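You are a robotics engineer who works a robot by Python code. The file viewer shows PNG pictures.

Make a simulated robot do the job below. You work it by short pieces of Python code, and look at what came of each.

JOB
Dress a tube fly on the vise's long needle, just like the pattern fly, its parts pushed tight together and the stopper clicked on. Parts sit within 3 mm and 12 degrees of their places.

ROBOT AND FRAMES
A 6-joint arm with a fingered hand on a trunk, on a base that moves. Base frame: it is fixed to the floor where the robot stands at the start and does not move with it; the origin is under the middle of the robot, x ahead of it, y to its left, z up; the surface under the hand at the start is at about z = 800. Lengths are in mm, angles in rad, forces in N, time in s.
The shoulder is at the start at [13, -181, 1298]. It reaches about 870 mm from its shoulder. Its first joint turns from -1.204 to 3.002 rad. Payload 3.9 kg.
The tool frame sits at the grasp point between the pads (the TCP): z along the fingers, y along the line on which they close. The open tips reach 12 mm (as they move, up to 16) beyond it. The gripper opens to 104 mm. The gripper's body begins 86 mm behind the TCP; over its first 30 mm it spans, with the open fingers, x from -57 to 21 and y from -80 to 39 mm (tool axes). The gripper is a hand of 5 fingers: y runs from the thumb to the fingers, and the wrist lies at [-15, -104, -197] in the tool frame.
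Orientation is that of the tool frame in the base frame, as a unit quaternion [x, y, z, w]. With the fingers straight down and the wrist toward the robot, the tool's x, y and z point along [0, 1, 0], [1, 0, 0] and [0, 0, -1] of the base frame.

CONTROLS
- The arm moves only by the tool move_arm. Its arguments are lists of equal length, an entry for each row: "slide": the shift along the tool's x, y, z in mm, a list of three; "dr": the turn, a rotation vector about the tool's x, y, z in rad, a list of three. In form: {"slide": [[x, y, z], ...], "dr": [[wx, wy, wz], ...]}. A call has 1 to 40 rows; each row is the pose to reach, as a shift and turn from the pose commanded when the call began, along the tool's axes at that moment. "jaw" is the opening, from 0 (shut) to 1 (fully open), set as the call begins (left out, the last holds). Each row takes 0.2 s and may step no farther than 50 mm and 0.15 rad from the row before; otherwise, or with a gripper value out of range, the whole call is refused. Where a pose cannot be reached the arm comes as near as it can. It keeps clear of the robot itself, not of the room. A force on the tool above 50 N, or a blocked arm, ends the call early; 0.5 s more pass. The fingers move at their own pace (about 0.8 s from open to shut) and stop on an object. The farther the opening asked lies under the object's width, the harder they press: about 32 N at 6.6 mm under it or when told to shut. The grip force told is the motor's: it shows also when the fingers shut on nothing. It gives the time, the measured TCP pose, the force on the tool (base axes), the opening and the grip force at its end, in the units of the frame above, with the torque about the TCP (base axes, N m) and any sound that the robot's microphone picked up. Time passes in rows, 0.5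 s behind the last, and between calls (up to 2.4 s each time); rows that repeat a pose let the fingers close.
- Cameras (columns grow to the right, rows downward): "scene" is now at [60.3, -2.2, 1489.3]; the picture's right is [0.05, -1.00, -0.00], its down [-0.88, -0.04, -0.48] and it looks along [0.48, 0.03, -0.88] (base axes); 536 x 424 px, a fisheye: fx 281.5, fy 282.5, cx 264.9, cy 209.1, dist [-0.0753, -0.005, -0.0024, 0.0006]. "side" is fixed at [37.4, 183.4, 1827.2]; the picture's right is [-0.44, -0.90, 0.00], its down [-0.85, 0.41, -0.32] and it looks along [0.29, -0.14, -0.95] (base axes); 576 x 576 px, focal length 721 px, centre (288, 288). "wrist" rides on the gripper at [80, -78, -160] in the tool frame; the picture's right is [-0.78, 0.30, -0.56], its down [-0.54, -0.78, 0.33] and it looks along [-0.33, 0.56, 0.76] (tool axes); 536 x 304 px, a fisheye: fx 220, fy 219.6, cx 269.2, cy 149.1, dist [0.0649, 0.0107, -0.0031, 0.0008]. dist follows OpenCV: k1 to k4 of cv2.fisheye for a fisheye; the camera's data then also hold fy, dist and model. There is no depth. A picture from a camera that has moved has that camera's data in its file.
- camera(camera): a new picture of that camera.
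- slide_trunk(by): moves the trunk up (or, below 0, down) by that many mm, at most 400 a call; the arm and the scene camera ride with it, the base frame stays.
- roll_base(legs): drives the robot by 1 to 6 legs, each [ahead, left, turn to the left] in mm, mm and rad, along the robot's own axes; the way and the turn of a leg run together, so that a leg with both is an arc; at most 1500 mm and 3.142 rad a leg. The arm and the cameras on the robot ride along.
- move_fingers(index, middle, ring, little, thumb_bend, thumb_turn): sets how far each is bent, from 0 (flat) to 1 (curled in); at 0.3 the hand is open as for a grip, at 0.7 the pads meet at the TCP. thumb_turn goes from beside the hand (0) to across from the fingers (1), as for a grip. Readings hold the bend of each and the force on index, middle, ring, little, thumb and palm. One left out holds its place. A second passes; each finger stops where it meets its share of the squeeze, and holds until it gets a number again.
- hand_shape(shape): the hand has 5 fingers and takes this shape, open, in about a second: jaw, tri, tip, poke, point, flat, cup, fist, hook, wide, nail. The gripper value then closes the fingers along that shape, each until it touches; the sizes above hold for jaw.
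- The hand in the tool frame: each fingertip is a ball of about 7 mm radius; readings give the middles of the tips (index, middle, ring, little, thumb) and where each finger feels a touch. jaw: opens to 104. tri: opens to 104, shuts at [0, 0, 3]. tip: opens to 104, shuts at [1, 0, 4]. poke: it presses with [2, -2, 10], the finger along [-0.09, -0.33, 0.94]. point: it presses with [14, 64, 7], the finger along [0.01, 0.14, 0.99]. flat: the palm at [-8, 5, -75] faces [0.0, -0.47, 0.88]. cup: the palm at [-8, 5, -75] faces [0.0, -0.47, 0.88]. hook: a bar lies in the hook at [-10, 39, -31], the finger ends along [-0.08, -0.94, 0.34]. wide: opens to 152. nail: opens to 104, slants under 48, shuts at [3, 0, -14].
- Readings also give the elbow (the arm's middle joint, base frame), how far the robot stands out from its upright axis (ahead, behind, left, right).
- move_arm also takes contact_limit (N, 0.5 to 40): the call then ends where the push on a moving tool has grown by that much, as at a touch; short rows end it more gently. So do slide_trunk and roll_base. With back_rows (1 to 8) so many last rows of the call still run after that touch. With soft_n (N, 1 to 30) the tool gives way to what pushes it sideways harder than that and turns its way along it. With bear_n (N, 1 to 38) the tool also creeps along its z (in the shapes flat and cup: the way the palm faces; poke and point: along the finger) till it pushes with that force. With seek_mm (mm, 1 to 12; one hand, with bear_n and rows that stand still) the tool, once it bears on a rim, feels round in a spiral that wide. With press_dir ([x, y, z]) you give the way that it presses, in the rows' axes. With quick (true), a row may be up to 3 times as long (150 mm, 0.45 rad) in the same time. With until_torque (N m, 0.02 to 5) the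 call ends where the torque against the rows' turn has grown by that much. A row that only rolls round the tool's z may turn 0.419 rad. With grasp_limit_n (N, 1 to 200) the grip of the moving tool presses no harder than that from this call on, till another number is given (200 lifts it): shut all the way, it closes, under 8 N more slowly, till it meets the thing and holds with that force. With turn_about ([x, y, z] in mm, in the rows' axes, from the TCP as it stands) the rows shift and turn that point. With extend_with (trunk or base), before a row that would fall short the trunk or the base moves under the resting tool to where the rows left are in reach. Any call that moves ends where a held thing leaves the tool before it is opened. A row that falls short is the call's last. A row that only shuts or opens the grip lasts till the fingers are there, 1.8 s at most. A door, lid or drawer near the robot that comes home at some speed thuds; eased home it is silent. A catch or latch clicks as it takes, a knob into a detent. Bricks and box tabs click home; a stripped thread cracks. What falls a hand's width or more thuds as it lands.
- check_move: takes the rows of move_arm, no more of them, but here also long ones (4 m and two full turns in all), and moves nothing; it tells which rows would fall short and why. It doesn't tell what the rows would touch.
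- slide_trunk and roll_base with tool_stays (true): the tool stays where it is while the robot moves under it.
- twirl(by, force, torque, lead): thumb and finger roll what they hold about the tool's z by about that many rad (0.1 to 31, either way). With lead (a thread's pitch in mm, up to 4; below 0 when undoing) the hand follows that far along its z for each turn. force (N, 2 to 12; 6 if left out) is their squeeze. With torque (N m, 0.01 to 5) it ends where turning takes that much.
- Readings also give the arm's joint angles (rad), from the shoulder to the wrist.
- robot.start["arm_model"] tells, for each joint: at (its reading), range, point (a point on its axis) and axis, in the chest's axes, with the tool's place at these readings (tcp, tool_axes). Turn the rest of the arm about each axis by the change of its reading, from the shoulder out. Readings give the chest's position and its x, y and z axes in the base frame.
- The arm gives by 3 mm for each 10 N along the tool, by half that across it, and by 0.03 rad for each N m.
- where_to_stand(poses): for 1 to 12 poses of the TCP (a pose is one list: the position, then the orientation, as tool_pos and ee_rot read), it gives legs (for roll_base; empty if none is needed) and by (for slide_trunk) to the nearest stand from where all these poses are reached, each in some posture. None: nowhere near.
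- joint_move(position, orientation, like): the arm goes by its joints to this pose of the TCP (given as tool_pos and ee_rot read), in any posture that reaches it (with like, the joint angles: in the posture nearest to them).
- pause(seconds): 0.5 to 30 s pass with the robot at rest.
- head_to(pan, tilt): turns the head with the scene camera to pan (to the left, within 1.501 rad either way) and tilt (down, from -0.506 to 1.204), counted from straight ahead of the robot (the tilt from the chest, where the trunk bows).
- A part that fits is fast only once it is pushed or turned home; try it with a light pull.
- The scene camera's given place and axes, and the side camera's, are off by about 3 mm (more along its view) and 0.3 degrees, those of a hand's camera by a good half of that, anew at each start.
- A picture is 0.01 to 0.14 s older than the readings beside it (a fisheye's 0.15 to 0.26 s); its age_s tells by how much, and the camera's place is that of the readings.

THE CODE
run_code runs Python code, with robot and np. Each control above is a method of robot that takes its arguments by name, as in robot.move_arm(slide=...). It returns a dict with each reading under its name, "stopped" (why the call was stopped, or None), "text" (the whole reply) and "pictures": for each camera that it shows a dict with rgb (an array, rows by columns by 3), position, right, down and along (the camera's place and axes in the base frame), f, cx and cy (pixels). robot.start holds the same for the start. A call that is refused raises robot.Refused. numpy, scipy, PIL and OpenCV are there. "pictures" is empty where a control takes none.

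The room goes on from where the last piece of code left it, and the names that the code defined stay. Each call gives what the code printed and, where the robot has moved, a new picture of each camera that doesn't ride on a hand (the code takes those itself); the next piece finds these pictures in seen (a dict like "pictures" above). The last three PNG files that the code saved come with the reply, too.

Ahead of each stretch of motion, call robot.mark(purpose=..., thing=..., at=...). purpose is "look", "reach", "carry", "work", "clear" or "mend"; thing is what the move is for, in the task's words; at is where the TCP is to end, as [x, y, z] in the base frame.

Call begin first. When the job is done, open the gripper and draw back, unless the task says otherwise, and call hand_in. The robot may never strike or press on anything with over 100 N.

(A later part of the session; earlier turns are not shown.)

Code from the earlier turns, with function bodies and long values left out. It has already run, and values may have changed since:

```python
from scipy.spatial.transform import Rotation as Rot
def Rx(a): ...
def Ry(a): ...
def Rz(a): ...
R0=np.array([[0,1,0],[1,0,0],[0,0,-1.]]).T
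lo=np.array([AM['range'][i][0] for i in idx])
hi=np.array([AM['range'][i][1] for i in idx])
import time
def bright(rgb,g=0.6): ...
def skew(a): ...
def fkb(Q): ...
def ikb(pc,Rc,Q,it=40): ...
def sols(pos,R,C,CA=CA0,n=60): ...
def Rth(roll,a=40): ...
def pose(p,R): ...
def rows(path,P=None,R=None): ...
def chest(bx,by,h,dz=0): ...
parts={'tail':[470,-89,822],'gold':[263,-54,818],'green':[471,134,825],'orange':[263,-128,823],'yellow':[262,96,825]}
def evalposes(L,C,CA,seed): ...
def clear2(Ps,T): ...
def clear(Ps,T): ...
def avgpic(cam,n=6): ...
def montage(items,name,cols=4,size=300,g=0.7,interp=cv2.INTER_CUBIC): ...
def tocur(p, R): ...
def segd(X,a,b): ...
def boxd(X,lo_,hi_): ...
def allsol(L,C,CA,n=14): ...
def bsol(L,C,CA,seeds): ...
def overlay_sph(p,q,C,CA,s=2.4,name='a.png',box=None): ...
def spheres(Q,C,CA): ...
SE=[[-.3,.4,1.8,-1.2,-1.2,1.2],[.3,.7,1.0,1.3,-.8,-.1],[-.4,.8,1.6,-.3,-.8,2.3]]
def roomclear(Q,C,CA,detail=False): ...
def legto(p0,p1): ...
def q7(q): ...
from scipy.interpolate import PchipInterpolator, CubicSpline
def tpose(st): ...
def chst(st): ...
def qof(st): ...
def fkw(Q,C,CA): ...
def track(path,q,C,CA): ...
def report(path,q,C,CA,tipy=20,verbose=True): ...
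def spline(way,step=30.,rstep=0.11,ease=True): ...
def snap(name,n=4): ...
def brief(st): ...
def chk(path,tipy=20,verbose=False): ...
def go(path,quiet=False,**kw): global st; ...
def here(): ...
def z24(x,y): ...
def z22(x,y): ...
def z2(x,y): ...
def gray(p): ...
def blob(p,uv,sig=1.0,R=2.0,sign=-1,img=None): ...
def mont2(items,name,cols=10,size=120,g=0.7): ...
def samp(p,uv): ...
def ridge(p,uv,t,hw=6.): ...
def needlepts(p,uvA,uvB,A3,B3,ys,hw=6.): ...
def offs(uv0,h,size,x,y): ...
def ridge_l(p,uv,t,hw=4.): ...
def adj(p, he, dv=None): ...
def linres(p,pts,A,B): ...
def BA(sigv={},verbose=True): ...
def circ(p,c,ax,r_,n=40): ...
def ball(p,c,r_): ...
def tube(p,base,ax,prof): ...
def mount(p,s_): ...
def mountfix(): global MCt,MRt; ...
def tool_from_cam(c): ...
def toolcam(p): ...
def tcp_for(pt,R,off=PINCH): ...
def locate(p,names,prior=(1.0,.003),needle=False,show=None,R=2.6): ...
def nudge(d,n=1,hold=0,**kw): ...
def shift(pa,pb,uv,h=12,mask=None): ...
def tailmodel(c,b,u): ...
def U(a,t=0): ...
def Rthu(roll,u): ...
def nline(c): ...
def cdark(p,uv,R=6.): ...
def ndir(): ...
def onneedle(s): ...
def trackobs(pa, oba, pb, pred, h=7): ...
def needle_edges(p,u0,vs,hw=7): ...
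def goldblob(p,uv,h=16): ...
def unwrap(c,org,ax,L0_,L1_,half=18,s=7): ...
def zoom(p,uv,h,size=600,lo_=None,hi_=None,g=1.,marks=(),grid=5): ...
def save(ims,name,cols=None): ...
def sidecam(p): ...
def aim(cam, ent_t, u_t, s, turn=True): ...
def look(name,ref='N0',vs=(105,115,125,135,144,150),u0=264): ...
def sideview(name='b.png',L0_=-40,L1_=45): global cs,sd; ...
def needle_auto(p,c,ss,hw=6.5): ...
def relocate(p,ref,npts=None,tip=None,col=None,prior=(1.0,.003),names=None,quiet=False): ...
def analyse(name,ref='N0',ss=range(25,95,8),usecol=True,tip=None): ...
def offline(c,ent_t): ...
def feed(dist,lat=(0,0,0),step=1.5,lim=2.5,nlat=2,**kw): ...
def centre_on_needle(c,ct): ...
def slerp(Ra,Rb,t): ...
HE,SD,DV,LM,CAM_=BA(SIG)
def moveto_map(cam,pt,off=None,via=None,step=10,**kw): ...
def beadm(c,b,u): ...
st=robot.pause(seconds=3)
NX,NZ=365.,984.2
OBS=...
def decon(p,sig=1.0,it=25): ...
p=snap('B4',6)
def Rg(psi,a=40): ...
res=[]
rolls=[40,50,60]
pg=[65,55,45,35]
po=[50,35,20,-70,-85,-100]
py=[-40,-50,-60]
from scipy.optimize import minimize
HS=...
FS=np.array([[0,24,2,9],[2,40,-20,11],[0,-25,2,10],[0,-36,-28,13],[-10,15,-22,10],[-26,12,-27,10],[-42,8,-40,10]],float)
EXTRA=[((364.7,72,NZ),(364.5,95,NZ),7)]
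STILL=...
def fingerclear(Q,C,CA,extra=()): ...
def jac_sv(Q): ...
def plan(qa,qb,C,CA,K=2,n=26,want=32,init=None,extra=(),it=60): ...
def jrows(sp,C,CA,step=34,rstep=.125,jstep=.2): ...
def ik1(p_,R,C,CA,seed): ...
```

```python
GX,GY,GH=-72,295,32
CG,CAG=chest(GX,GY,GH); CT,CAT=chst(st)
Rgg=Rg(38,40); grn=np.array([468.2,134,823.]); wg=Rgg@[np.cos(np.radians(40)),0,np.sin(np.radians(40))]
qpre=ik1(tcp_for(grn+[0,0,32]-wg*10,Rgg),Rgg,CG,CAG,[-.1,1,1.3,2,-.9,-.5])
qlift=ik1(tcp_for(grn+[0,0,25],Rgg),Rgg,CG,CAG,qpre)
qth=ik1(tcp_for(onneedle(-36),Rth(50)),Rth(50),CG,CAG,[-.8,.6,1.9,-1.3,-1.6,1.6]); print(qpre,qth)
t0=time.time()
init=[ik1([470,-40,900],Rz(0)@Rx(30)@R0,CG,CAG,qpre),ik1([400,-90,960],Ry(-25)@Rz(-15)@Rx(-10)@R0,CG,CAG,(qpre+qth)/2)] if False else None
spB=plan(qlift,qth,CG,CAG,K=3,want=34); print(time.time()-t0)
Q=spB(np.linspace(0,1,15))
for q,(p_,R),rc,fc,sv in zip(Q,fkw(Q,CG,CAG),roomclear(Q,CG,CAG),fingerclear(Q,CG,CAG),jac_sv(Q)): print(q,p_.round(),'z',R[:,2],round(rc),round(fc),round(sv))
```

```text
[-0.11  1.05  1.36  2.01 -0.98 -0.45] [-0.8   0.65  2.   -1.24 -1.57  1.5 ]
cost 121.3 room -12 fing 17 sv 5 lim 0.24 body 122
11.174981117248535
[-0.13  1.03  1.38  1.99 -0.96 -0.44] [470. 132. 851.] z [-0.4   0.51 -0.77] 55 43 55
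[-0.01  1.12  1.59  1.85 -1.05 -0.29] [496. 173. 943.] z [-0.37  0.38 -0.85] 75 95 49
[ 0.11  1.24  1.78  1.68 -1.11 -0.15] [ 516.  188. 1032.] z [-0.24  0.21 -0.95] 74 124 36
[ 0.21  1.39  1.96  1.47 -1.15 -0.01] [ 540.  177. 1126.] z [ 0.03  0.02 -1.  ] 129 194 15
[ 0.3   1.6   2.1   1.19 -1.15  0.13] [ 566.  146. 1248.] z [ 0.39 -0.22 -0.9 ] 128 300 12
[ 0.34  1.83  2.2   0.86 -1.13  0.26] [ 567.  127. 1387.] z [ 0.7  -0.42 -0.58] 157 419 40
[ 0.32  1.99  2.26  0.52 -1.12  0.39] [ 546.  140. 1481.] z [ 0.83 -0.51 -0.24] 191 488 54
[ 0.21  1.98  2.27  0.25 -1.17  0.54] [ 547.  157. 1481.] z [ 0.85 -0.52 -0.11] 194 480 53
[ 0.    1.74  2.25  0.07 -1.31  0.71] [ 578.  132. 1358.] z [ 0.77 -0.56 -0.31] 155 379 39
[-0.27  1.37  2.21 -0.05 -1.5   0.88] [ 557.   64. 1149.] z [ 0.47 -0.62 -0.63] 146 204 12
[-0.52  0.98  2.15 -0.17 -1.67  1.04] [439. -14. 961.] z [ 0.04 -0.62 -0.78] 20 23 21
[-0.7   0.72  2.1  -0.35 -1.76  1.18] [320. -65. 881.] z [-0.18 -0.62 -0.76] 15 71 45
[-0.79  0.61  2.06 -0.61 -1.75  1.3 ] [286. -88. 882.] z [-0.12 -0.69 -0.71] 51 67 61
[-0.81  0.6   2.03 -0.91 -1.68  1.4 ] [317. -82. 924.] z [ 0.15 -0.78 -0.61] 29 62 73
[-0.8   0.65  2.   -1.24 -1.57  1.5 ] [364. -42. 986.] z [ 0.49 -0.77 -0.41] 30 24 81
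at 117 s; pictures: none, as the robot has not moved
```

```python
bT=np.array(st['robot x, y, heading']); print(bT)
def chest_rel(b): # chest pose for base pose b, carried over from the present one
    D=Rz(np.degrees(b[2]-bT[2])); return np.r_[b[:2],0]+D@(CT-np.r_[bT[:2],0]),D@CAT
def ride(q,ba,bb,n=12):
    lg=legto(ba,bb); out=[]
    for t in np.linspace(0,1,n):
        th=lg[2]*t+1e-9; v=np.array(lg[:2])*t
        d=Rz(np.degrees(ba[2]))[:2,:2]@(np.array([[np.sin(th),-(1-np.cos(th))],[1-np.cos(th),np.sin(th)]])@v/th)
        C,CA=chest_rel(np.r_[ba[:2]+d,ba[2]+th]); out.append((roomclear(q[None],C,CA)[0],fingerclear(q[None],C,CA)[0],*fkw(q,C,CA)[0][0]))
    return np.array(out)
res=[]
for bx in (-40,-70):
  for by in (120,160,200,240):
    for h in (16,22,28):
      bG=np.array([bx,by,np.radians(h)]); CG,CAG=chest_rel(bG)
      for ps in (30,40):
        Rgg=Rg(ps,40)
        try: qg=ik1(tcp_for(grn,Rgg),Rgg,CG,CAG,[.2,.7,1.2,1.5,-1.1,-.4])
        except AssertionError: continue
        for mid,pm in [([430,0,875],ps-10),([440,30,875],ps-5),([410,-10,875],ps-25),([450,60,870],ps)]:
            pth=spline([(tcp_for(grn,Rgg),Rgg),(tcp_for(grn+[0,0,32],Rgg),Rgg),(np.array(mid,float),Rg(pm,40))],ease=False)
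            Q,E,SV=track(pth,qg,CG,CAG); T,Rt,Ps,As=fkb(Q)
            if E.max()>1: continue
            rd=ride(Q[-1],bG,bT)
            sc=min(roomclear(np.vstack([qg,Q]),CG,CAG).min(),rd[:,0].min(),rd[:,1].min(),SV.min(),clear(Ps,T).min(),100*np.minimum(Q-lo,hi-Q).min())
            res.append((sc,bx,by,h,ps,mid,pm,roomclear(qg[None],CG,CAG)[0].round(),roomclear(Q,CG,CAG).min().round(),rd[:,:2].min(0).round(),SV.min().round(),clear(Ps,T).min().round(),rd[-1,2:].round(),qg))
res.sort(key=lambda r:-r[0])
for x in res[:14]: print(round(x[0]),*x[1:])
```

```text
[-217.6   338.3     0.28]
20 -40 240 28 40 [440, 30, 875] 35 22.0 46.0 [20. 28.] 34.0 197.0 [207.  32. 875.] [-0.02  0.78  1.49  1.64 -1.05 -0.3 ]
16 -40 200 28 40 [430, 0, 875] 30 18.0 37.0 [27. 27.] 24.0 175.0 [200.  44. 875.] [ 0.02  0.68  1.54  1.49 -1.07 -0.21]
15 -40 160 28 40 [430, 0, 875] 30 15.0 31.0 [20. 30.] 27.0 150.0 [208.  83. 875.] [ 0.07  0.57  1.56  1.35 -1.11 -0.15]
14 -70 240 28 40 [430, 0, 875] 30 14.0 36.0 [38. 30.] 34.0 186.0 [221.  -2. 875.] [ 0.11  0.73  1.35  1.6  -1.14 -0.35]
14 -70 240 28 40 [440, 30, 875] 35 14.0 38.0 [21. 28.] 46.0 186.0 [237.  25. 875.] [ 0.11  0.73  1.35  1.6  -1.14 -0.35]
13 -40 120 28 40 [410, -10, 875] 15 13.0 27.0 [25. 32.] 19.0 123.0 [195. 116. 875.] [ 0.12  0.46  1.56  1.22 -1.14 -0.11]
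12 -40 120 28 40 [430, 0, 875] 30 13.0 26.0 [12. 35.] 38.0 122.0 [217. 122. 875.] [ 0.12  0.46  1.56  1.22 -1.14 -0.11]
12 -70 200 28 40 [430, 0, 875] 30 12.0 31.0 [27. 27.] 37.0 167.0 [229.  37. 875.] [ 0.14  0.64  1.39  1.47 -1.14 -0.27]
11 -40 200 28 40 [440, 30, 875] 35 18.0 39.0 [11. 32.] 40.0 176.0 [216.  71. 875.] [ 0.02  0.68  1.54  1.49 -1.07 -0.21]
11 -70 200 28 40 [440, 30, 875] 35 12.0 33.0 [11. 33.] 53.0 168.0 [245.  64. 875.] [ 0.14  0.64  1.39  1.47 -1.14 -0.27]
10 -70 160 28 40 [430, 0, 875] 30 10.0 27.0 [19. 32.] 44.0 144.0 [237.  76. 875.] [ 0.18  0.55  1.42  1.35 -1.16 -0.21]
9 -70 120 28 40 [410, -10, 875] 15 9.0 24.0 [22. 33.] 25.0 120.0 [224. 110. 875.] [ 0.23  0.45  1.42  1.23 -1.17 -0.17]
9 -70 200 28 40 [410, -10, 875] 15 12.0 32.0 [39. 28.] 9.0 167.0 [207.  32. 875.] [ 0.14  0.64  1.39  1.47 -1.14 -0.27]
8 -70 120 28 40 [430, 0, 875] 30 9.0 23.0 [ 8. 35.] 51.0 119.0 [246. 115. 875.] [ 0.23  0.45  1.42  1.23 -1.17 -0.17]
at 117 s; pictures: none, as the robot has not moved
```

```python
res=[]; grn=np.array([468.2,134,824.])
for bx in (-40,-65,-90):
  for by in (240,270,300,330):
    for h in (28,32,36):
      bG=np.array([bx,by,np.radians(h)]); CG,CAG=chest_rel(bG)
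      for ps in (35,45):
        Rgg=Rg(ps,40)
        try: qg=ik1(tcp_for(grn,Rgg),Rgg,CG,CAG,[0,.9,1.3,1.9,-1.,-.4])
        except AssertionError: continue
        r0=roomclear(qg[None],CG,CAG)[0]
        if r0<27: continue
        for mid,pm in [([450,20,860],ps),([465,30,865],ps),([460,50,860],ps),([440,30,860],ps),([455,10,860],ps-10),([470,40,860],ps-10)]:
            pth=spline([(tcp_for(grn,Rgg),Rgg),(tcp_for(grn+[0,0,26],Rgg),Rgg),(np.array(mid,float),Rg(pm,40))],ease=False)
            Q,E,SV=track(pth,qg,CG,CAG); T,Rt,Ps,As=fkb(Q)
            if E.max()>1: continue
            rd=ride(Q[-1],bG,bT)
            sc=min(r0,roomclear(Q,CG,CAG).min(),rd[:,0].min(),rd[:,1].min()+15,SV.min(),clear(Ps,T).min(),100*np.minimum(Q-lo,hi-Q).min())
            res.append((sc,bx,by,h,ps,mid,pm,r0.round(),roomclear(Q,CG,CAG).min().round(),rd[:,:2].min(0).round(),SV.min().round(),rd[-1,2:].round(),Q[-1]))
res.sort(key=lambda r:-r[0])
for x in res[:14]: print(round(x[0]),*x[1:])
```

```text
38 -65 270 36 45 [465, 30, 865] 45 45.0 38.0 [38. 26.] 39.0 [197. -70. 865.] [-0.3   1.23  1.14  2.41 -1.12 -0.83]
38 -40 300 32 45 [465, 30, 865] 45 43.0 38.0 [38. 25.] 40.0 [192. -62. 865.] [-0.27  1.21  1.15  2.36 -1.17 -0.83]
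38 -65 240 36 45 [465, 30, 865] 45 42.0 38.0 [38. 24.] 41.0 [207. -42. 865.] [-0.31  1.23  1.24  2.37 -1.04 -0.76]
38 -40 270 32 45 [465, 30, 865] 45 39.0 38.0 [38. 24.] 42.0 [201. -33. 865.] [-0.29  1.21  1.26  2.33 -1.09 -0.77]
37 -90 270 36 35 [465, 30, 865] 35 37.0 54.0 [58. 24.] 38.0 [221. -78. 865.] [-0.34  1.25  1.15  2.48 -0.97 -0.76]
36 -40 330 32 45 [465, 30, 865] 45 46.0 38.0 [38. 25.] 36.0 [184. -91. 865.] [-0.22  1.2   1.02  2.34 -1.28 -0.89]
36 -65 330 32 35 [465, 30, 865] 35 38.0 54.0 [58. 24.] 36.0 [208. -98. 865.] [-0.26  1.22  1.03  2.42 -1.13 -0.82]
36 -65 300 32 35 [465, 30, 865] 35 36.0 54.0 [58. 24.] 39.0 [216. -69. 865.] [-0.31  1.23  1.16  2.43 -1.02 -0.76]
36 -90 270 36 45 [465, 30, 865] 45 36.0 38.0 [38. 24.] 38.0 [221. -78. 865.] [-0.09  1.14  1.01  2.22 -1.25 -0.78]
36 -65 300 36 45 [465, 30, 865] 45 48.0 38.0 [38. 25.] 36.0 [187. -98. 865.] [-0.26  1.22  1.01  2.41 -1.22 -0.89]
36 -90 300 36 35 [465, 30, 865] 35 40.0 54.0 [58. 24.] 36.0 [ 210. -107.  865.] [-0.3   1.24  1.02  2.49 -1.08 -0.81]
35 -40 240 32 45 [465, 30, 865] 45 36.0 38.0 [36. 20.] 45.0 [209.  -4. 865.] [-0.28  1.19  1.36  2.27 -1.02 -0.68]
35 -65 330 32 45 [470, 40, 860] 35 37.0 60.0 [59. 20.] 38.0 [215. -89. 860.] [-0.22  1.19  1.04  2.36 -1.13 -0.78]
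35 -65 330 36 45 [460, 50, 860] 45 50.0 58.0 [58. 20.] 35.0 [ 179. -106.  860.] [-0.26  1.21  0.98  2.41 -1.25 -0.92]
at 117 s; pictures: none, as the robot has not moved
```

```python
bG=np.array([-55,270,np.radians(33)]); CG,CAG=chest_rel(bG); Rgg=Rg(40,40)
qg=ik1(tcp_for(grn,Rgg),Rgg,CG,CAG,[0,.9,1.3,1.9,-1.,-.4]); print('grasp',qg,roomclear(qg[None],CG,CAG))
midG=(np.array([458,32,868.]),Rg(40,40))
pth=spline([(tcp_for(grn,Rgg),Rgg),(tcp_for(grn+[0,0,28],Rgg),Rgg),midG],ease=False)
Q=report(pth,qg,CG,CAG,verbose=False); qmid=Q[-1]; print(ride(qmid,bG,bT).round())
P0,R0_=here(); wb=R0_@[np.cos(np.radians(37)),0,np.sin(np.radians(37))]; print(wb)
back=(P0-wb*30+[0,-6,0],R0_); qb=report([(P0-wb*10,R0_),(P0-wb*20,R0_),back],qof(st),CT,CAT,verbose=False)[-1]
init=[[-.25,.3,1.85,-.8,-.95,1.3],[-.42,.62,1.85,.3,-.55,1.1],[-.33,.92,1.6,1.55,-.6,.05]]
spT=plan(qb,qmid,CT,CAT,K=3,want=36,init=init,it=40)
pathT=jrows(spT,CT,CAT); Q=report(pathT,qb,CT,CAT,verbose=True)
```

```text
grasp [-0.15  0.96  1.41  1.92 -0.95 -0.44] [38.12]
n5 e0.0 m0.37 sv38 body227 room53 tips119 dq0.17 [-0.4   1.28  1.28  2.49 -0.96 -0.79]
[[ 53.  37. 458.  32. 868.]
 [ 66.  27. 436.  22. 868.]
 [ 57.  29. 413.  13. 868.]
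 [ 52.  43. 391.   5. 868.]
 [ 48.  60. 368.  -3. 868.]
 [ 44.  60. 344. -11. 868.]
 [ 49.  55. 321. -17. 868.]
 [ 60.  50. 298. -23. 868.]
 [ 73.  45. 274. -28. 868.]
 [ 89.  40. 250. -33. 868.]
 [ 91.  44. 226. -37. 868.]
 [ 91.  56. 202. -41. 868.]]
[ 0.74  0.   -0.67]
n3 e0.0 m0.54 sv82 body34 room19 tips-5 dq0.05 [ 0.09  0.16  1.58 -1.4  -1.09  1.  ]
cost 6.4 room 33 fing 19 sv 31 lim 0.31 body 37
0 [ 346.   50. 1005.] [ 0.07  0.15  1.62 -1.38 -1.08  1.02] e0.0 m0.56 sv82 body38 room42 tips16 dq0.04
1 [ 338.   56. 1008.] [ 0.03  0.15  1.7  -1.33 -1.05  1.04] e0.0 m0.55 sv79 body37 room57 tips23 dq0.08
2 [ 329.   64. 1013.] [-0.03  0.16  1.8  -1.27 -1.02  1.08] e0.0 m0.56 sv76 body38 room72 tips34 dq0.10
3 [ 321.   71. 1019.] [-0.07  0.17  1.89 -1.18 -0.99  1.11] e0.0 m0.57 sv72 body41 room86 tips43 dq0.09
4 [ 317.   77. 1025.] [-0.11  0.19  1.96 -1.08 -0.96  1.13] e0.0 m0.55 sv69 body47 room95 tips49 dq0.10
5 [ 317.   84. 1029.] [-0.14  0.22  2.02 -0.96 -0.94  1.15] e0.0 m0.49 sv66 body56 room98 tips52 dq0.12
6 [ 320.   91. 1032.] [-0.15  0.27  2.07 -0.82 -0.92  1.16] e0.0 m0.44 sv65 body68 room97 tips51 dq0.14
7 [ 325.  100. 1033.] [-0.16  0.33  2.11 -0.67 -0.91  1.17] e0.0 m0.41 sv64 body82 room94 tips45 dq0.15
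8 [ 331.  111. 1033.] [-0.16  0.39  2.13 -0.5  -0.9   1.16] e0.0 m0.38 sv62 body99 room88 tips39 dq0.17
9 [ 336.  122. 1033.] [-0.16  0.47  2.15 -0.32 -0.89  1.15] e0.0 m0.36 sv60 body116 room80 tips34 dq0.18
10 [ 338.  134. 1032.] [-0.16  0.55  2.17 -0.14 -0.88  1.12] e0.0 m0.34 sv57 body135 room73 tips32 dq0.19
11 [ 338.  145. 1030.] [-0.15  0.63  2.18  0.05 -0.88  1.07] e0.0 m0.33 sv55 body153 room66 tips32 dq0.19
12 [ 335.  154. 1027.] [-0.14  0.72  2.19  0.24 -0.88  1.  ] e0.0 m0.32 sv52 body171 room62 tips34 dq0.18
13 [ 329.  160. 1024.] [-0.14  0.79  2.2   0.4  -0.88  0.9 ] e0.0 m0.32 sv49 body186 room59 tips36 dq0.16
14 [ 322.  162. 1020.] [-0.14  0.86  2.2   0.53 -0.89  0.8 ] e0.0 m0.31 sv46 body198 room57 tips37 dq0.13
15 [ 314.  161. 1015.] [-0.14  0.92  2.2   0.65 -0.9   0.68] e0.0 m0.31 sv42 body208 room55 tips38 dq0.12
16 [ 306.  158. 1009.] [-0.14  0.98  2.2   0.75 -0.9   0.56] e0.0 m0.31 sv39 body216 room53 tips39 dq0.12
17 [ 298.  153. 1002.] [-0.15  1.03  2.19  0.85 -0.91  0.44] e0.0 m0.32 sv36 body223 room49 tips39 dq0.13
18 [289. 144. 992.] [-0.16  1.08  2.18  0.95 -0.92  0.31] e0.0 m0.34 sv34 body230 room45 tips42 dq0.13
19 [280. 133. 979.] [-0.17  1.12  2.15  1.06 -0.93  0.16] e0.0 m0.36 sv32 body235 room40 tips49 dq0.15
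20 [268. 117. 962.] [-0.19  1.17  2.1   1.2  -0.94 -0.01] e0.0 m0.41 sv31 body240 room39 tips64 dq0.17
21 [254.  96. 941.] [-0.21  1.21  2.03  1.37 -0.95 -0.17] e0.0 m0.48 sv31 body244 room41 tips89 dq0.17
22 [239.  74. 920.] [-0.24  1.24  1.93  1.54 -0.95 -0.31] e0.0 m0.58 sv33 body247 room52 tips117 dq0.17
23 [225.  53. 901.] [-0.27  1.26  1.82  1.72 -0.96 -0.43] e0.0 m0.70 sv34 body248 room62 tips144 dq0.19
24 [213.  34. 888.] [-0.3   1.27  1.7   1.9  -0.96 -0.52] e0.0 m0.81 sv36 body249 room75 tips161 dq0.17
25 [206.  17. 879.] [-0.32  1.28  1.6   2.05 -0.96 -0.6 ] e0.0 m0.81 sv37 body250 room90 tips171 dq0.15
26 [202.   0. 873.] [-0.35  1.28  1.49  2.2  -0.96 -0.67] e0.0 m0.67 sv38 body250 room103 tips177 dq0.15
27 [201. -18. 870.] [-0.37  1.28  1.39  2.34 -0.96 -0.72] e0.0 m0.53 sv38 body250 room96 tips179 dq0.14
28 [201. -32. 868.] [-0.39  1.28  1.32  2.44 -0.96 -0.77] e0.0 m0.42 sv38 body250 room92 tips179 dq0.10
29 [202. -41. 868.] [-0.4   1.28  1.28  2.49 -0.96 -0.79] e0.0 m0.37 sv38 body250 room91 tips179 dq0.05
at 117 s; pictures: none, as the robot has not moved
```

```python
import types
np.set_printoptions(precision=2,suppress=True,linewidth=160)
print('OBS',OBS); print('EXTRA',EXTRA); print('STILL',STILL); print('HS',HS); print('FS',FS)
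print('qb',qb,'back',back,'qmid',qmid,'midG',midG,'bG',bG,'grn',grn,'lo',lo,'hi',hi)
print({k:v.round(1).tolist() for k,v in LM.items()})
```

```text
OBS [((365.5, -8.5, 984.2), (364.2, 131, 984.2), 2), ((364, 131, 984.2), (363.7, 183, 939.2), 11), ((363.7, 183, 939.2), (363.5, 212, 984.2), 11), ((363.5, 212, 984.2), (363, 268, 984.2), 17), ((363, 255, 800), (363, 255, 984.2), 9)]
EXTRA [((364.7, 72, 984.2), (364.5, 95, 984.2), 7)]
STILL [((468.7, -16, 808), (468.7, -16, 826), 10), ((260.5, 20.2, 808), (260.5, 20.2, 829), 8), ((259.5, 170.5, 808), (259.5, 170.5, 818), 14)]
HS [[  83.  -83. -167.   23.]
 [  50.  -85. -175.   15.]
 [ -15.  -62. -143.   42.]
 [ -17.  -30. -112.   40.]
 [  -5.    5.  -85.   28.]
 [ -35.    5.  -85.   26.]
 [ -40.   20.  -55.   18.]
 [ -15.   25.  -50.   20.]
 [   8.   35.  -55.   14.]
 [   5.  -40.  -75.   20.]]
FS [[  0.  24.   2.   9.]
 [  2.  40. -20.  11.]
 [  0. -25.   2.  10.]
 [  0. -36. -28.  13.]
 [-10.  15. -22.  10.]
 [-26.  12. -27.  10.]
 [-42.   8. -40.  10.]]
qb [ 0.09  0.16  1.58 -1.4  -1.09  1.  ] back (array([ 349.64,   46.32, 1003.42]), array([[ 0.66,  0.66,  0.35],
       [ 0.6 , -0.17, -0.79],
       [-0.46,  0.73, -0.51]])) qmid [-0.4   1.28  1.28  2.49 -0.96 -0.79] midG (array([458.,  32., 868.]), array([[-0.49,  0.77, -0.41],
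       [ 0.59,  0.64,  0.49],
       [ 0.64,  0.  , -0.77]])) bG [-55.   270.     0.58] grn [468.2 134.  824. ] lo [-1.15 -0.4   0.03 -2.86 -2.01 -3.  ] hi [2.97 2.57 2.51 2.86 2.01 3.  ]
{'col': [364.6, 96.3, 984.2], 'd1': [657.9, -236.9, 1026.2], 'd5': [585.9, -237.7, 913.7], 'd6': [587.6, -338.1, 912.5], 'fA': [486.3, 158.9, 807.9], 'fB': [452.4, 158.5, 807.9], 'fC': [454.7, -114.8, 808.0], 'fD': [488.4, -114.7, 807.8], 'goldh': [260.9, -55.8, 817.1], 'greenh': [468.2, 134.0, 835.7], 'nC': [245.0, -151.7, 807.9], 'orh': [261.5, -130.2, 818.2], 'pA': [602.3, 144.4, 808.1], 'pB': [603.4, -98.5, 808.4], 'peye': [618.5, -23.7, 924.4], 'purph': [260.5, 20.2, 834.3], 'redh': [468.7, -16.0, 831.0], 'tip': [365.5, -8.4, 984.1]}
at 117 s; pictures: none, as the robot has not moved
```

```python
sd=avgpic('side',3); sc=avgpic('scene',3); wp=avgpic('wrist',3)
from PIL import Image
Image.fromarray(sd['rgb'].astype(np.uint8)).resize((1152,1152),Image.BICUBIC).save('a.png')
Image.fromarray(sc['rgb'].astype(np.uint8)).resize((1072,848),Image.BICUBIC).save('b.png')
Image.fromarray(wp['rgb'].astype(np.uint8)).resize((1072,608),Image.BICUBIC).save('c.png')
```

```text
at 117 s; pictures: a.png, b.png, c.png
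```

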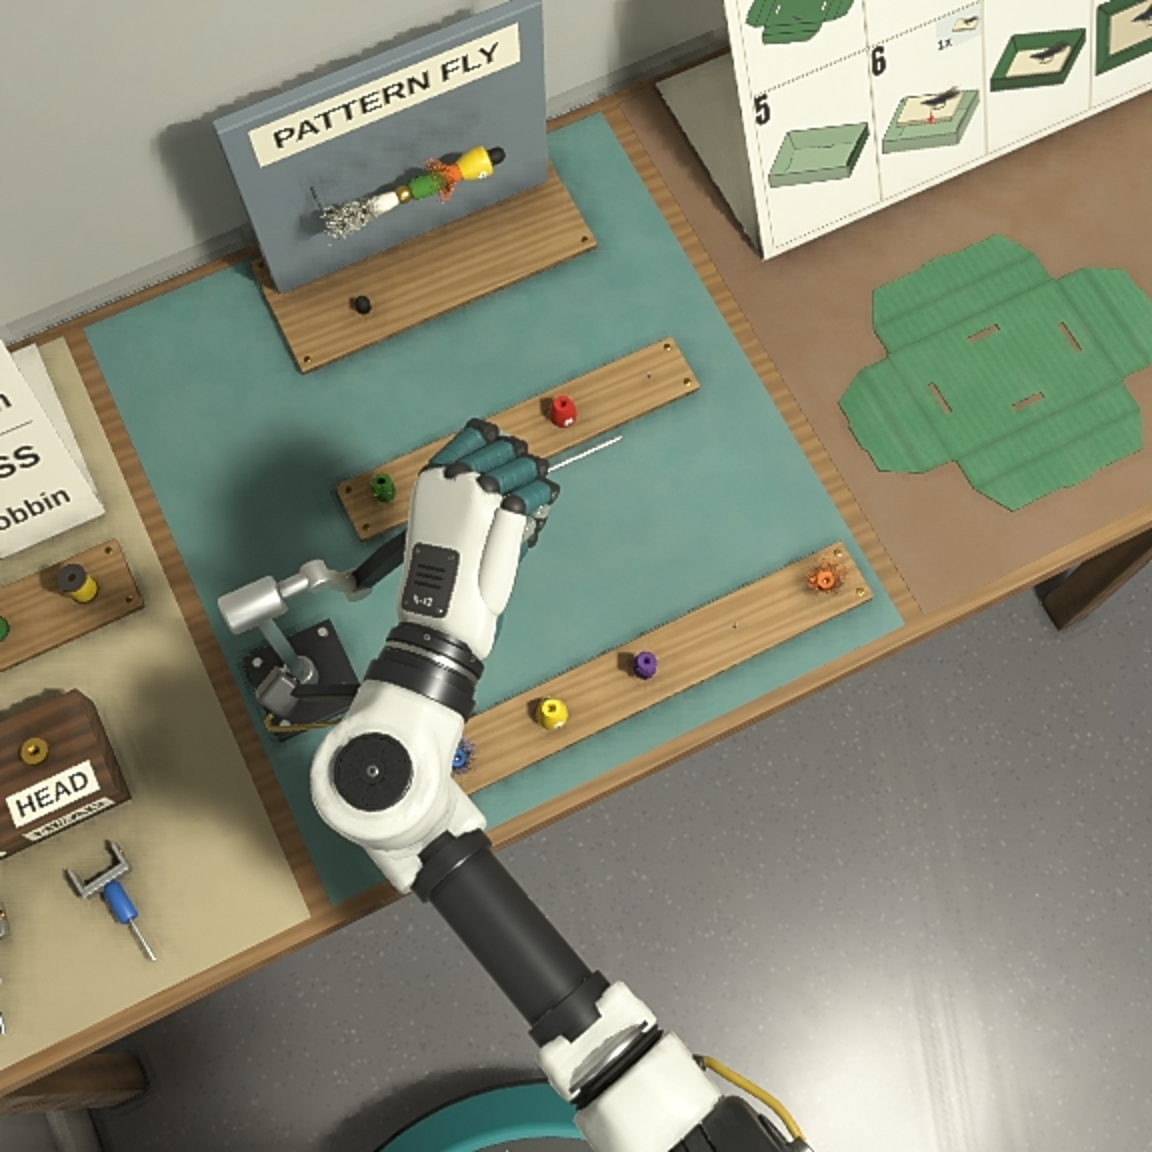

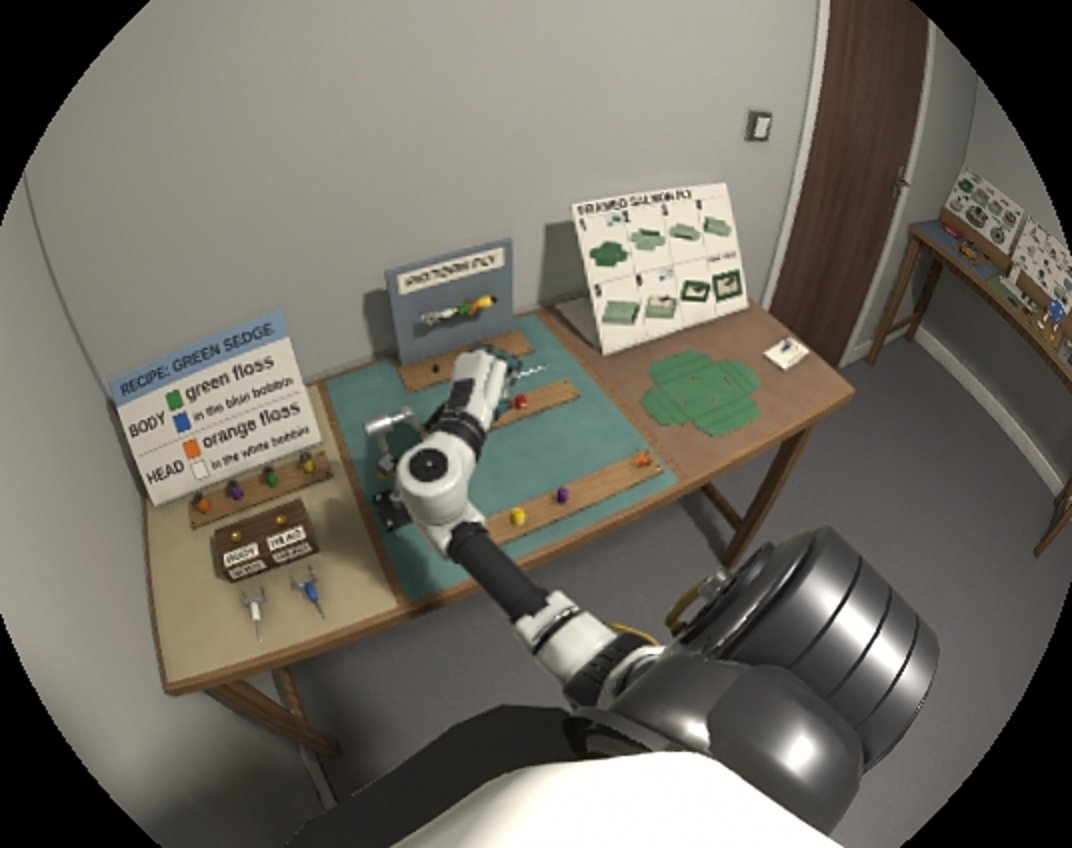

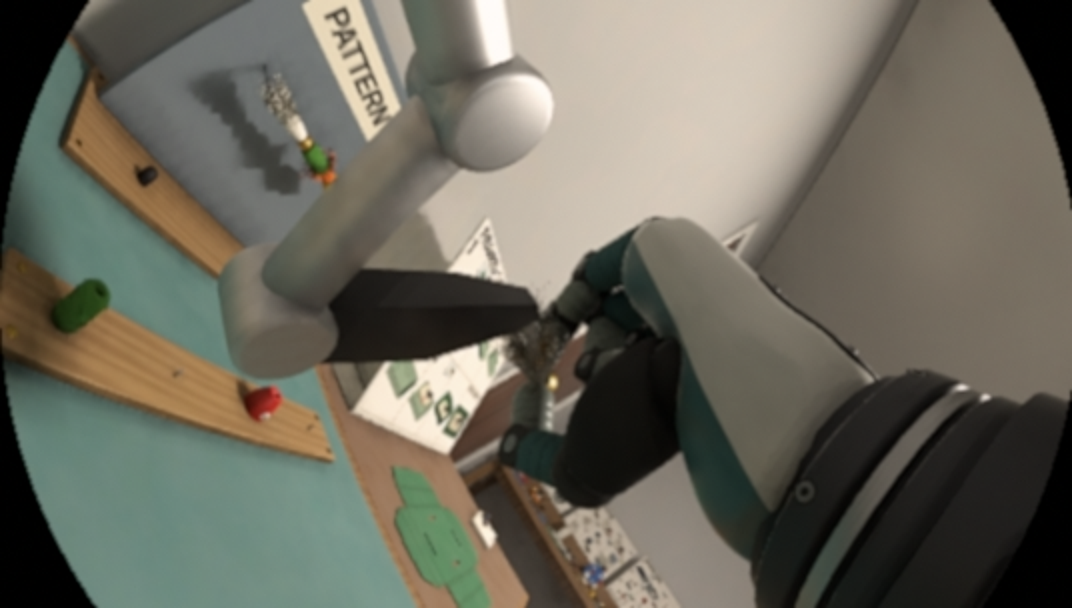

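```python
import time
t0=time.time()
C,CA=chst(st)
print(qof(st))
res=[]
inits=[[[-.25,.3,1.85,-.8,-.95,1.3],[-.42,.62,1.85,.3,-.55,1.1],[-.33,.92,1.6,1.55,-.6,.05]],
       [[-.2,.3,1.8,-.6,-.9,.7],[-.4,.6,1.8,.5,-.7,.3],[-.4,.95,1.6,1.5,-.8,-.3]]]
for ini in inits:
    sp_=plan(qb,qmid,C,CA,K=3,n=30,want=30,init=ini,it=80)
    pth=jrows(sp_,C,CA); Pp=np.array([p for p,_ in pth])
    print(len(pth),'len',np.linalg.norm(np.diff(Pp,axis=0),axis=1).sum().round(),Pp[::3].round().tolist(),time.time()-t0)
    res.append((sp_,pth))
Pp=np.array([p for p,_ in pathT]); print(len(pathT),'len',np.linalg.norm(np.diff(Pp,axis=0),axis=1).sum().round(),Pp[::3].round().tolist())
```

```text
[ 0.15  0.14  1.44 -1.46 -1.07  1.09]
cost 3.7 room 33 fing 19 sv 32 lim 0.37 body 38
24 len 249.0 [[345.0, 38.0, 1004.0], [321.0, 19.0, 1012.0], [301.0, 16.0, 989.0], [286.0, 5.0, 952.0], [277.0, -9.0, 916.0], [272.0, -16.0, 898.0], [249.0, -23.0, 883.0], [210.0, -33.0, 868.0]] 14.24606966972351
cost 3.5 room 33 fing 19 sv 31 lim 0.37 body 38
25 len 225.0 [[342.0, 39.0, 1005.0], [304.0, 17.0, 999.0], [291.0, 14.0, 985.0], [280.0, 9.0, 970.0], [264.0, -3.0, 952.0], [248.0, -15.0, 926.0], [240.0, -19.0, 906.0], [220.0, -25.0, 884.0], [202.0, -41.0, 868.0]] 25.41303777694702
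30 len 444.0 [[346.0, 50.0, 1005.0], [321.0, 71.0, 1019.0], [320.0, 91.0, 1032.0], [336.0, 122.0, 1033.0], [335.0, 154.0, 1027.0], [314.0, 161.0, 1015.0], [289.0, 144.0, 992.0], [254.0, 96.0, 941.0], [213.0, 34.0, 888.0], [201.0, -18.0, 870.0]]
at 117 s; pictures: none, as the robot has not moved
```

```python
spT,pathT=res[1]
Q=report(pathT,qb,C,CA,verbose=True)
print(fingerclear(Q,C,CA).round())
P0,R0_=here()
wb=np.array([0.74,0,-0.67]); 
pathb=[(P0,R0_)]*2+spline([(P0,R0_),back],step=9)
chk(pathb)
robot.mark(purpose='clear',thing='gold bead on the needle',at=back[0].round().tolist())
go(pathb,jaw=0.22,contact_limit=8)
sideview('b.png',-115,15)
```

```text
0 [ 342.   39. 1005.] [ 0.08  0.17  1.63 -1.33 -1.12  0.97] e0.0 m0.57 sv84 body42 room40 tips19 dq0.07
1 [ 328.   28. 1006.] [ 0.05  0.19  1.73 -1.19 -1.17  0.9 ] e0.0 m0.60 sv87 body48 room57 tips29 dq0.14
2 [ 314.   20. 1003.] [ 0.01  0.24  1.85 -0.99 -1.24  0.81] e0.0 m0.64 sv90 body60 room68 tips36 dq0.19
3 [304.  17. 999.] [-0.02  0.3   1.95 -0.8  -1.3   0.72] e0.0 m0.56 sv90 body74 room68 tips40 dq0.19
4 [298.  16. 994.] [-0.04  0.36  2.02 -0.62 -1.35  0.64] e0.0 m0.50 sv83 body91 room65 tips42 dq0.18
5 [294.  16. 989.] [-0.06  0.44  2.06 -0.46 -1.39  0.57] e0.0 m0.45 sv72 body109 room61 tips43 dq0.16
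6 [291.  14. 985.] [-0.07  0.51  2.09 -0.31 -1.43  0.5 ] e0.0 m0.42 sv63 body126 room55 tips44 dq0.15
7 [288.  13. 980.] [-0.09  0.58  2.11 -0.17 -1.46  0.44] e0.0 m0.40 sv55 body143 room50 tips47 dq0.14
8 [284.  11. 975.] [-0.09  0.66  2.12 -0.04 -1.48  0.38] e0.0 m0.39 sv48 body159 room46 tips51 dq0.14
9 [280.   9. 970.] [-0.1   0.73  2.13  0.1  -1.49  0.33] e0.0 m0.39 sv43 body173 room44 tips57 dq0.13
10 [275.   5. 964.] [-0.11  0.8   2.12  0.23 -1.5   0.27] e0.0 m0.39 sv39 body187 room43 tips64 dq0.14
11 [270.   1. 958.] [-0.12  0.87  2.11  0.37 -1.5   0.21] e0.0 m0.40 sv35 body199 room44 tips73 dq0.14
12 [264.  -3. 952.] [-0.12  0.94  2.09  0.52 -1.49  0.15] e0.0 m0.43 sv33 body210 room45 tips83 dq0.15
13 [258.  -8. 944.] [-0.12  1.01  2.05  0.68 -1.46  0.08] e0.0 m0.46 sv32 body221 room42 tips93 dq0.16
14 [252. -12. 935.] [-0.13  1.07  1.99  0.86 -1.42  0.01] e0.0 m0.52 sv31 body229 room42 tips104 dq0.18
15 [248. -15. 926.] [-0.13  1.13  1.92  1.05 -1.36 -0.06] e0.0 m0.59 sv31 body236 room43 tips114 dq0.19
16 [244. -17. 919.] [-0.14  1.18  1.84  1.23 -1.29 -0.14] e0.0 m0.67 sv32 body241 room42 tips121 dq0.18
17 [242. -18. 912.] [-0.15  1.22  1.76  1.41 -1.22 -0.21] e0.0 m0.75 sv33 body245 room45 tips126 dq0.18
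18 [240. -19. 906.] [-0.17  1.24  1.68  1.58 -1.15 -0.29] e0.0 m0.83 sv34 body247 room52 tips131 dq0.17
19 [235. -21. 900.] [-0.19  1.26  1.6   1.75 -1.1  -0.38] e0.0 m0.91 sv35 body249 room64 tips137 dq0.17
20 [228. -22. 892.] [-0.23  1.28  1.52  1.92 -1.06 -0.47] e0.0 m0.92 sv35 body250 room77 tips146 dq0.17
21 [220. -25. 884.] [-0.28  1.28  1.45  2.1  -1.02 -0.56] e0.0 m0.76 sv36 body250 room94 tips157 dq0.18
22 [210. -30. 876.] [-0.33  1.29  1.37  2.28 -0.99 -0.67] e0.0 m0.58 sv37 body250 room103 tips168 dq0.18
23 [205. -36. 871.] [-0.38  1.29  1.31  2.42 -0.97 -0.75] e0.0 m0.44 sv37 body250 room95 tips175 dq0.14
24 [202. -41. 868.] [-0.4   1.28  1.28  2.49 -0.96 -0.79] e0.0 m0.37 sv38 body250 room91 tips179 dq0.07
[26. 30. 35. 38. 39. 39. 34. 31. 30. 33. 38. 46. 56. 62. 64. 70. 65. 60. 56. 52. 49. 47. 48. 52. 56.]
n7 e0.0 m0.55 sv81 body36 room12 tips-5 dq0.03 [ 0.09  0.16  1.58 -1.4  -1.09  1.  ]
{'stopped': None, 'time': 119.4, 'tool_pos': [351.2, 48.2, 1003.4], 'ee_rot': [0.764, 0.412, -0.035, 0.495], 'force': [-0.7, 0.2, 0.4], 'moment': [0.01, 0.02, 0.02], 'grip_width': 22.4, 'grip_force': 0.2, 'finger forces': [0.1, 0.1, 0.0, 0.0, 0.0, 0.1]}
  tips [1.3, 18.7, -12.0] [3.1, -19.0, -15.5] q [0.098, 0.147, 0.0, 1.581, -1.412, -1.094, 0.997] trunk [-400.0, 57.0]
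   joints allow a turn about the tool's z of : [1.745, -2.443]
  err [ 1.56  1.88 -0.02] [ 0. -0.  0.]
at 121 s; pictures: scene, side, b.png
```

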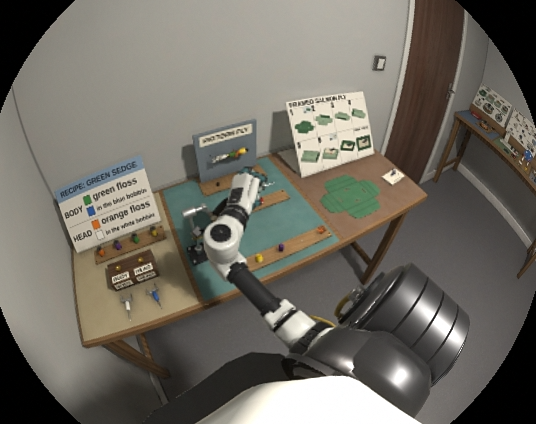

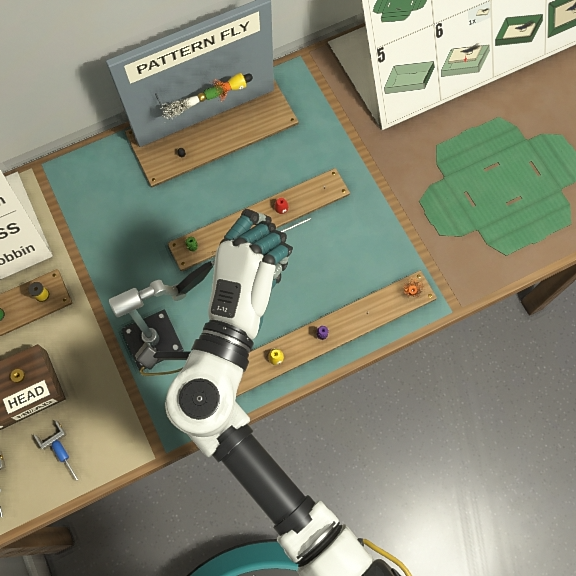

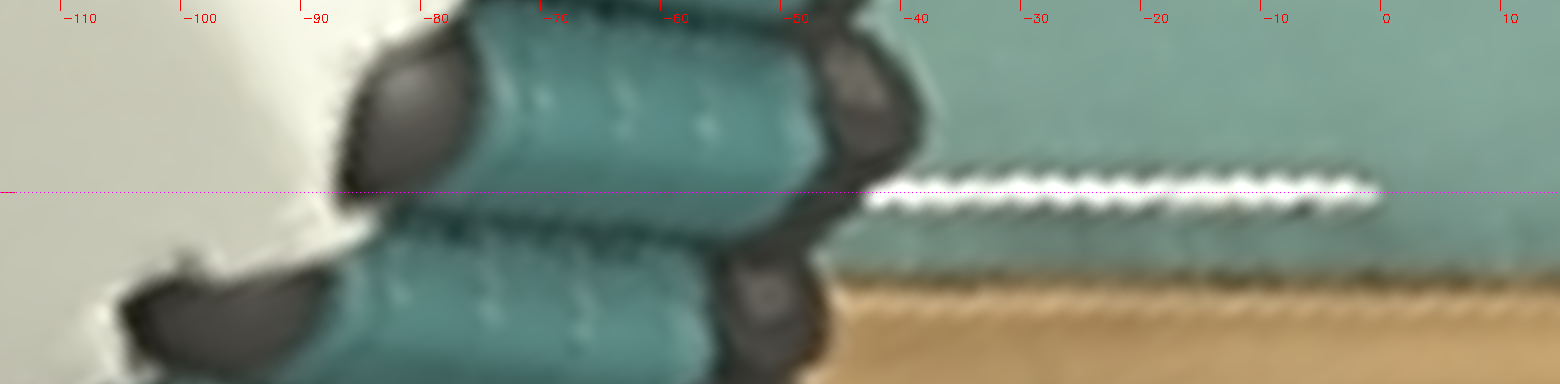

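```python
chk(pathT)
robot.mark(purpose='reach',thing='green body',at=[468,134,824])
go(pathT)
sideview('b.png',-115,15)
```

```text
n25 e0.0 m0.37 sv31 body42 room40 tips19 dq0.19 [-0.4   1.28  1.28  2.49 -0.96 -0.79]
{'stopped': None, 'time': 126.8, 'tool_pos': [200.4, -42.3, 866.2], 'ee_rot': [0.518, 0.785, 0.189, -0.282], 'force': [-0.6, 0.4, -0.8], 'moment': [-0.01, 0.02, -0.01], 'grip_width': 22.4, 'grip_force': 0.0, 'finger forces': [0.1, 0.0, 0.0, 0.0, 0.1, 0.0]}
  tips [1.3, 18.7, -12.0] [3.1, -19.0, -15.5] q [-0.45, 1.321, 0.0, 1.312, 2.545, -0.922, -0.817] trunk [-400.0, 57.0]
   joints allow a turn about the tool's z of : [0.349, -0.698]
  err [-1.81 -1.67 -1.81] [-0.18 -0.36  0.25]
at 128 s; pictures: scene, side, b.png
```

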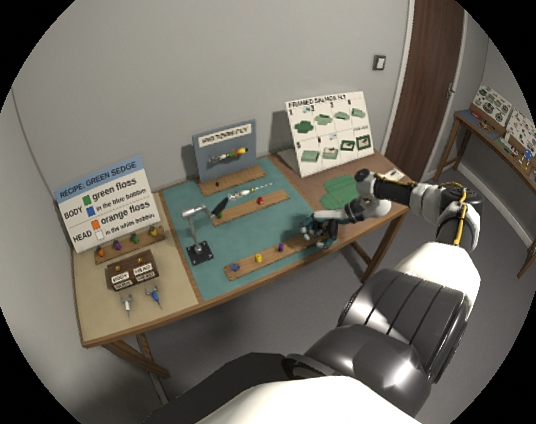

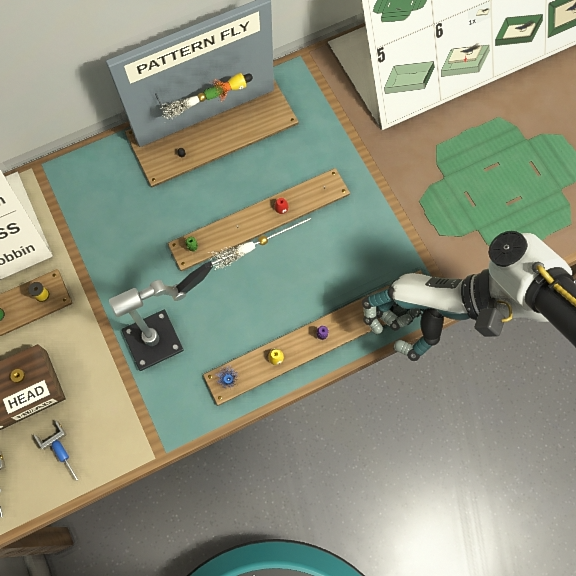

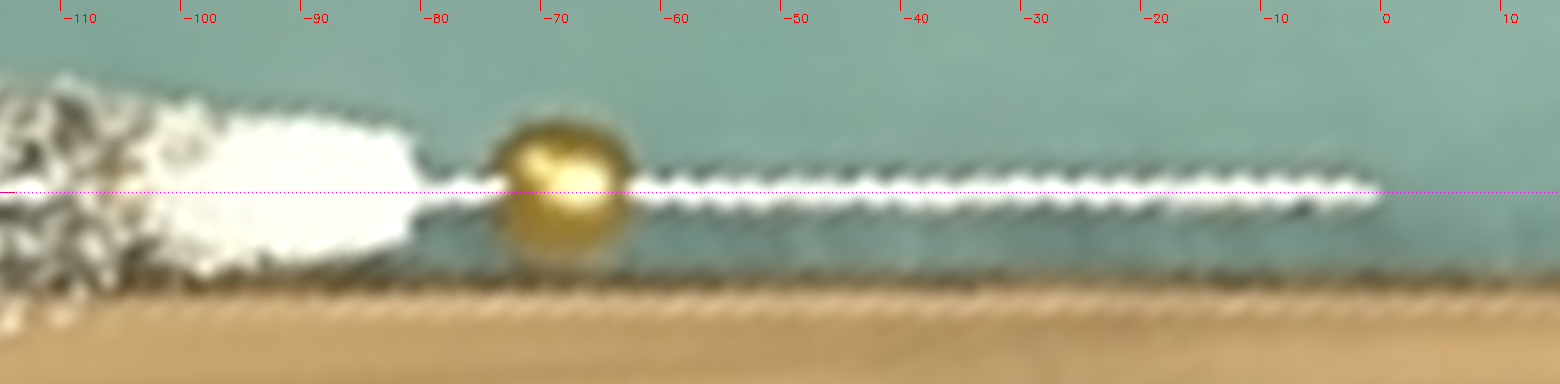

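```python
bnow=np.array(st['robot x, y, heading']); print(bnow,bT,bG)
rd=ride(qof(st),bT,bG); print(rd.round())
lg=legto(bnow,bG); print(lg)
robot.mark(purpose='reach',thing='green body',at=[468,134,824])
st=robot.roll_base(legs=[lg]); brief(st); print(st['robot x, y, heading'],st['chest position'])
```

```text
[-217.6   338.3     0.28] [-217.6   338.3     0.28] [-55.   270.     0.58]
[[ 95.  56. 200. -38. 870.]
 [ 95.  44. 224. -35. 870.]
 [ 88.  40. 248. -31. 870.]
 [ 71.  44. 272. -26. 870.]
 [ 58.  49. 295. -21. 870.]
 [ 45.  53. 319. -15. 870.]
 [ 40.  63. 342.  -8. 870.]
 [ 43.  63. 365.  -1. 870.]
 [ 48.  47. 388.   7. 870.]
 [ 53.  33. 411.  15. 870.]
 [ 64.  29. 433.  24. 870.]
 [ 58.  38. 455.  34. 870.]]
[120.29721944738851, -129.8710706747115, 0.29995865315812875]
{'stopped': None, 'time': 130.5, 'tool_pos': [457.6, 29.3, 867.1], 'ee_rot': [0.397, 0.852, 0.145, -0.309], 'force': [0.2, 0.2, -0.2], 'moment': [0.01, 0.0, 0.01], 'grip_width': 22.4, 'grip_force': 0.0, 'finger forces': [0.0, 0.0, 0.0, 0.0, 0.0, 0.0]}
  tips [1.3, 18.7, -12.0] [3.1, -19.0, -15.5] q [-0.445, 1.318, 0.0, 1.312, 2.541, -0.925, -0.81] trunk [-400.0, 57.0]
[-57.3, 270.0, 0.572] [-74.1, 249.7, 1296.6]
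at 131 s; pictures: scene, side
```

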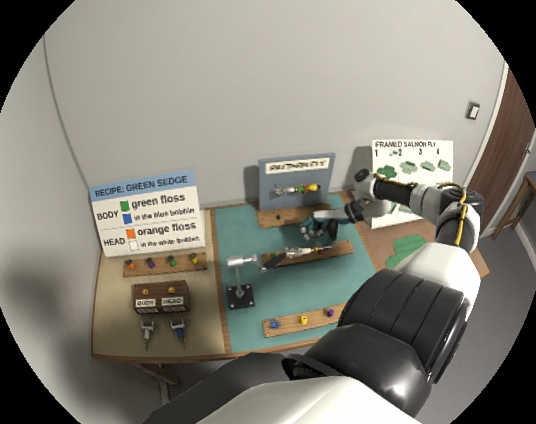

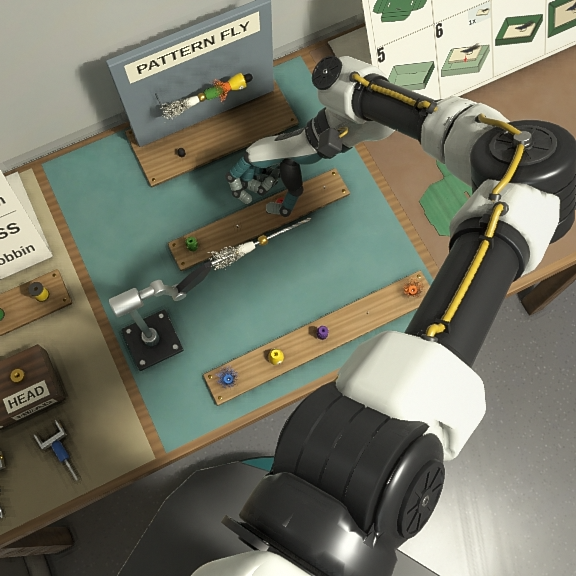

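```python
st=robot.hand_shape(shape='tip'); brief(st)
Rgg=Rg(40,40)
pre=tcp_for(grn+[0,0,26],Rgg)
P0,R0_=here()
path=spline([(P0,R0_),(pre+[-2,-30,10],Rgg),(pre,Rgg)],step=22)+[(pre,Rgg)]
Q=chk(path); print(fingerclear(Q,*chst(st)).round())
go(path,jaw=0.32)
p=snap('GR0')
c=relocate(p,'T1',names=['fA','fB','pA','greenh'])
Image.fromarray(bright(p['rgb'],.8)).resize((1608,912),Image.BICUBIC).save('a.png')
```

```text
{'stopped': None, 'time': 134.4, 'tool_pos': [455.5, 30.5, 867.4], 'ee_rot': [0.396, 0.852, 0.145, -0.309], 'force': [0.7, 0.0, 0.0], 'moment': [0.0, 0.04, 0.01], 'grip_width': 96.6, 'grip_force': 0.1, 'finger forces': [0.0, 0.0, 0.0, 0.0, 0.0, 0.0]}
  tips [0.9, 55.3, 2.8] [1.2, -58.4, 1.5] q [-0.449, 1.319, 0.0, 1.314, 2.543, -0.923, -0.81] trunk [-400.0, 57.0]
n7 e0.0 m0.40 sv38 body226 room60 tips121 dq0.11 [-0.2   1.05  1.5   1.98 -0.89 -0.39]
[39. 49. 57. 55. 50. 45. 45.]
{'stopped': None, 'time': 136.9, 'tool_pos': [470.4, 131.4, 852.9], 'ee_rot': [0.397, 0.852, 0.145, -0.308], 'force': [0.4, 0.1, 0.4], 'moment': [0.03, 0.0, 0.03], 'grip_width': 33.4, 'grip_force': 0.1, 'finger forces': [0.1, 0.0, 0.0, 0.1, 0.1, 0.1]}
  tips [0.1, 23.0, 4.2] [-0.2, -25.4, 2.3] q [-0.213, 1.059, 0.0, 1.517, 1.983, -0.874, -0.386] trunk [-400.0, 57.0]
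   joints allow a turn about the tool's z of : [1.92, -0.873]
  err [ 0.71 -0.83  0.14] [-0.05 -0.23 -0.02]
reloc [0. 0. 0. 0. 0. 0.] {} col None line None
at 137 s; pictures: scene, side, a.png
```

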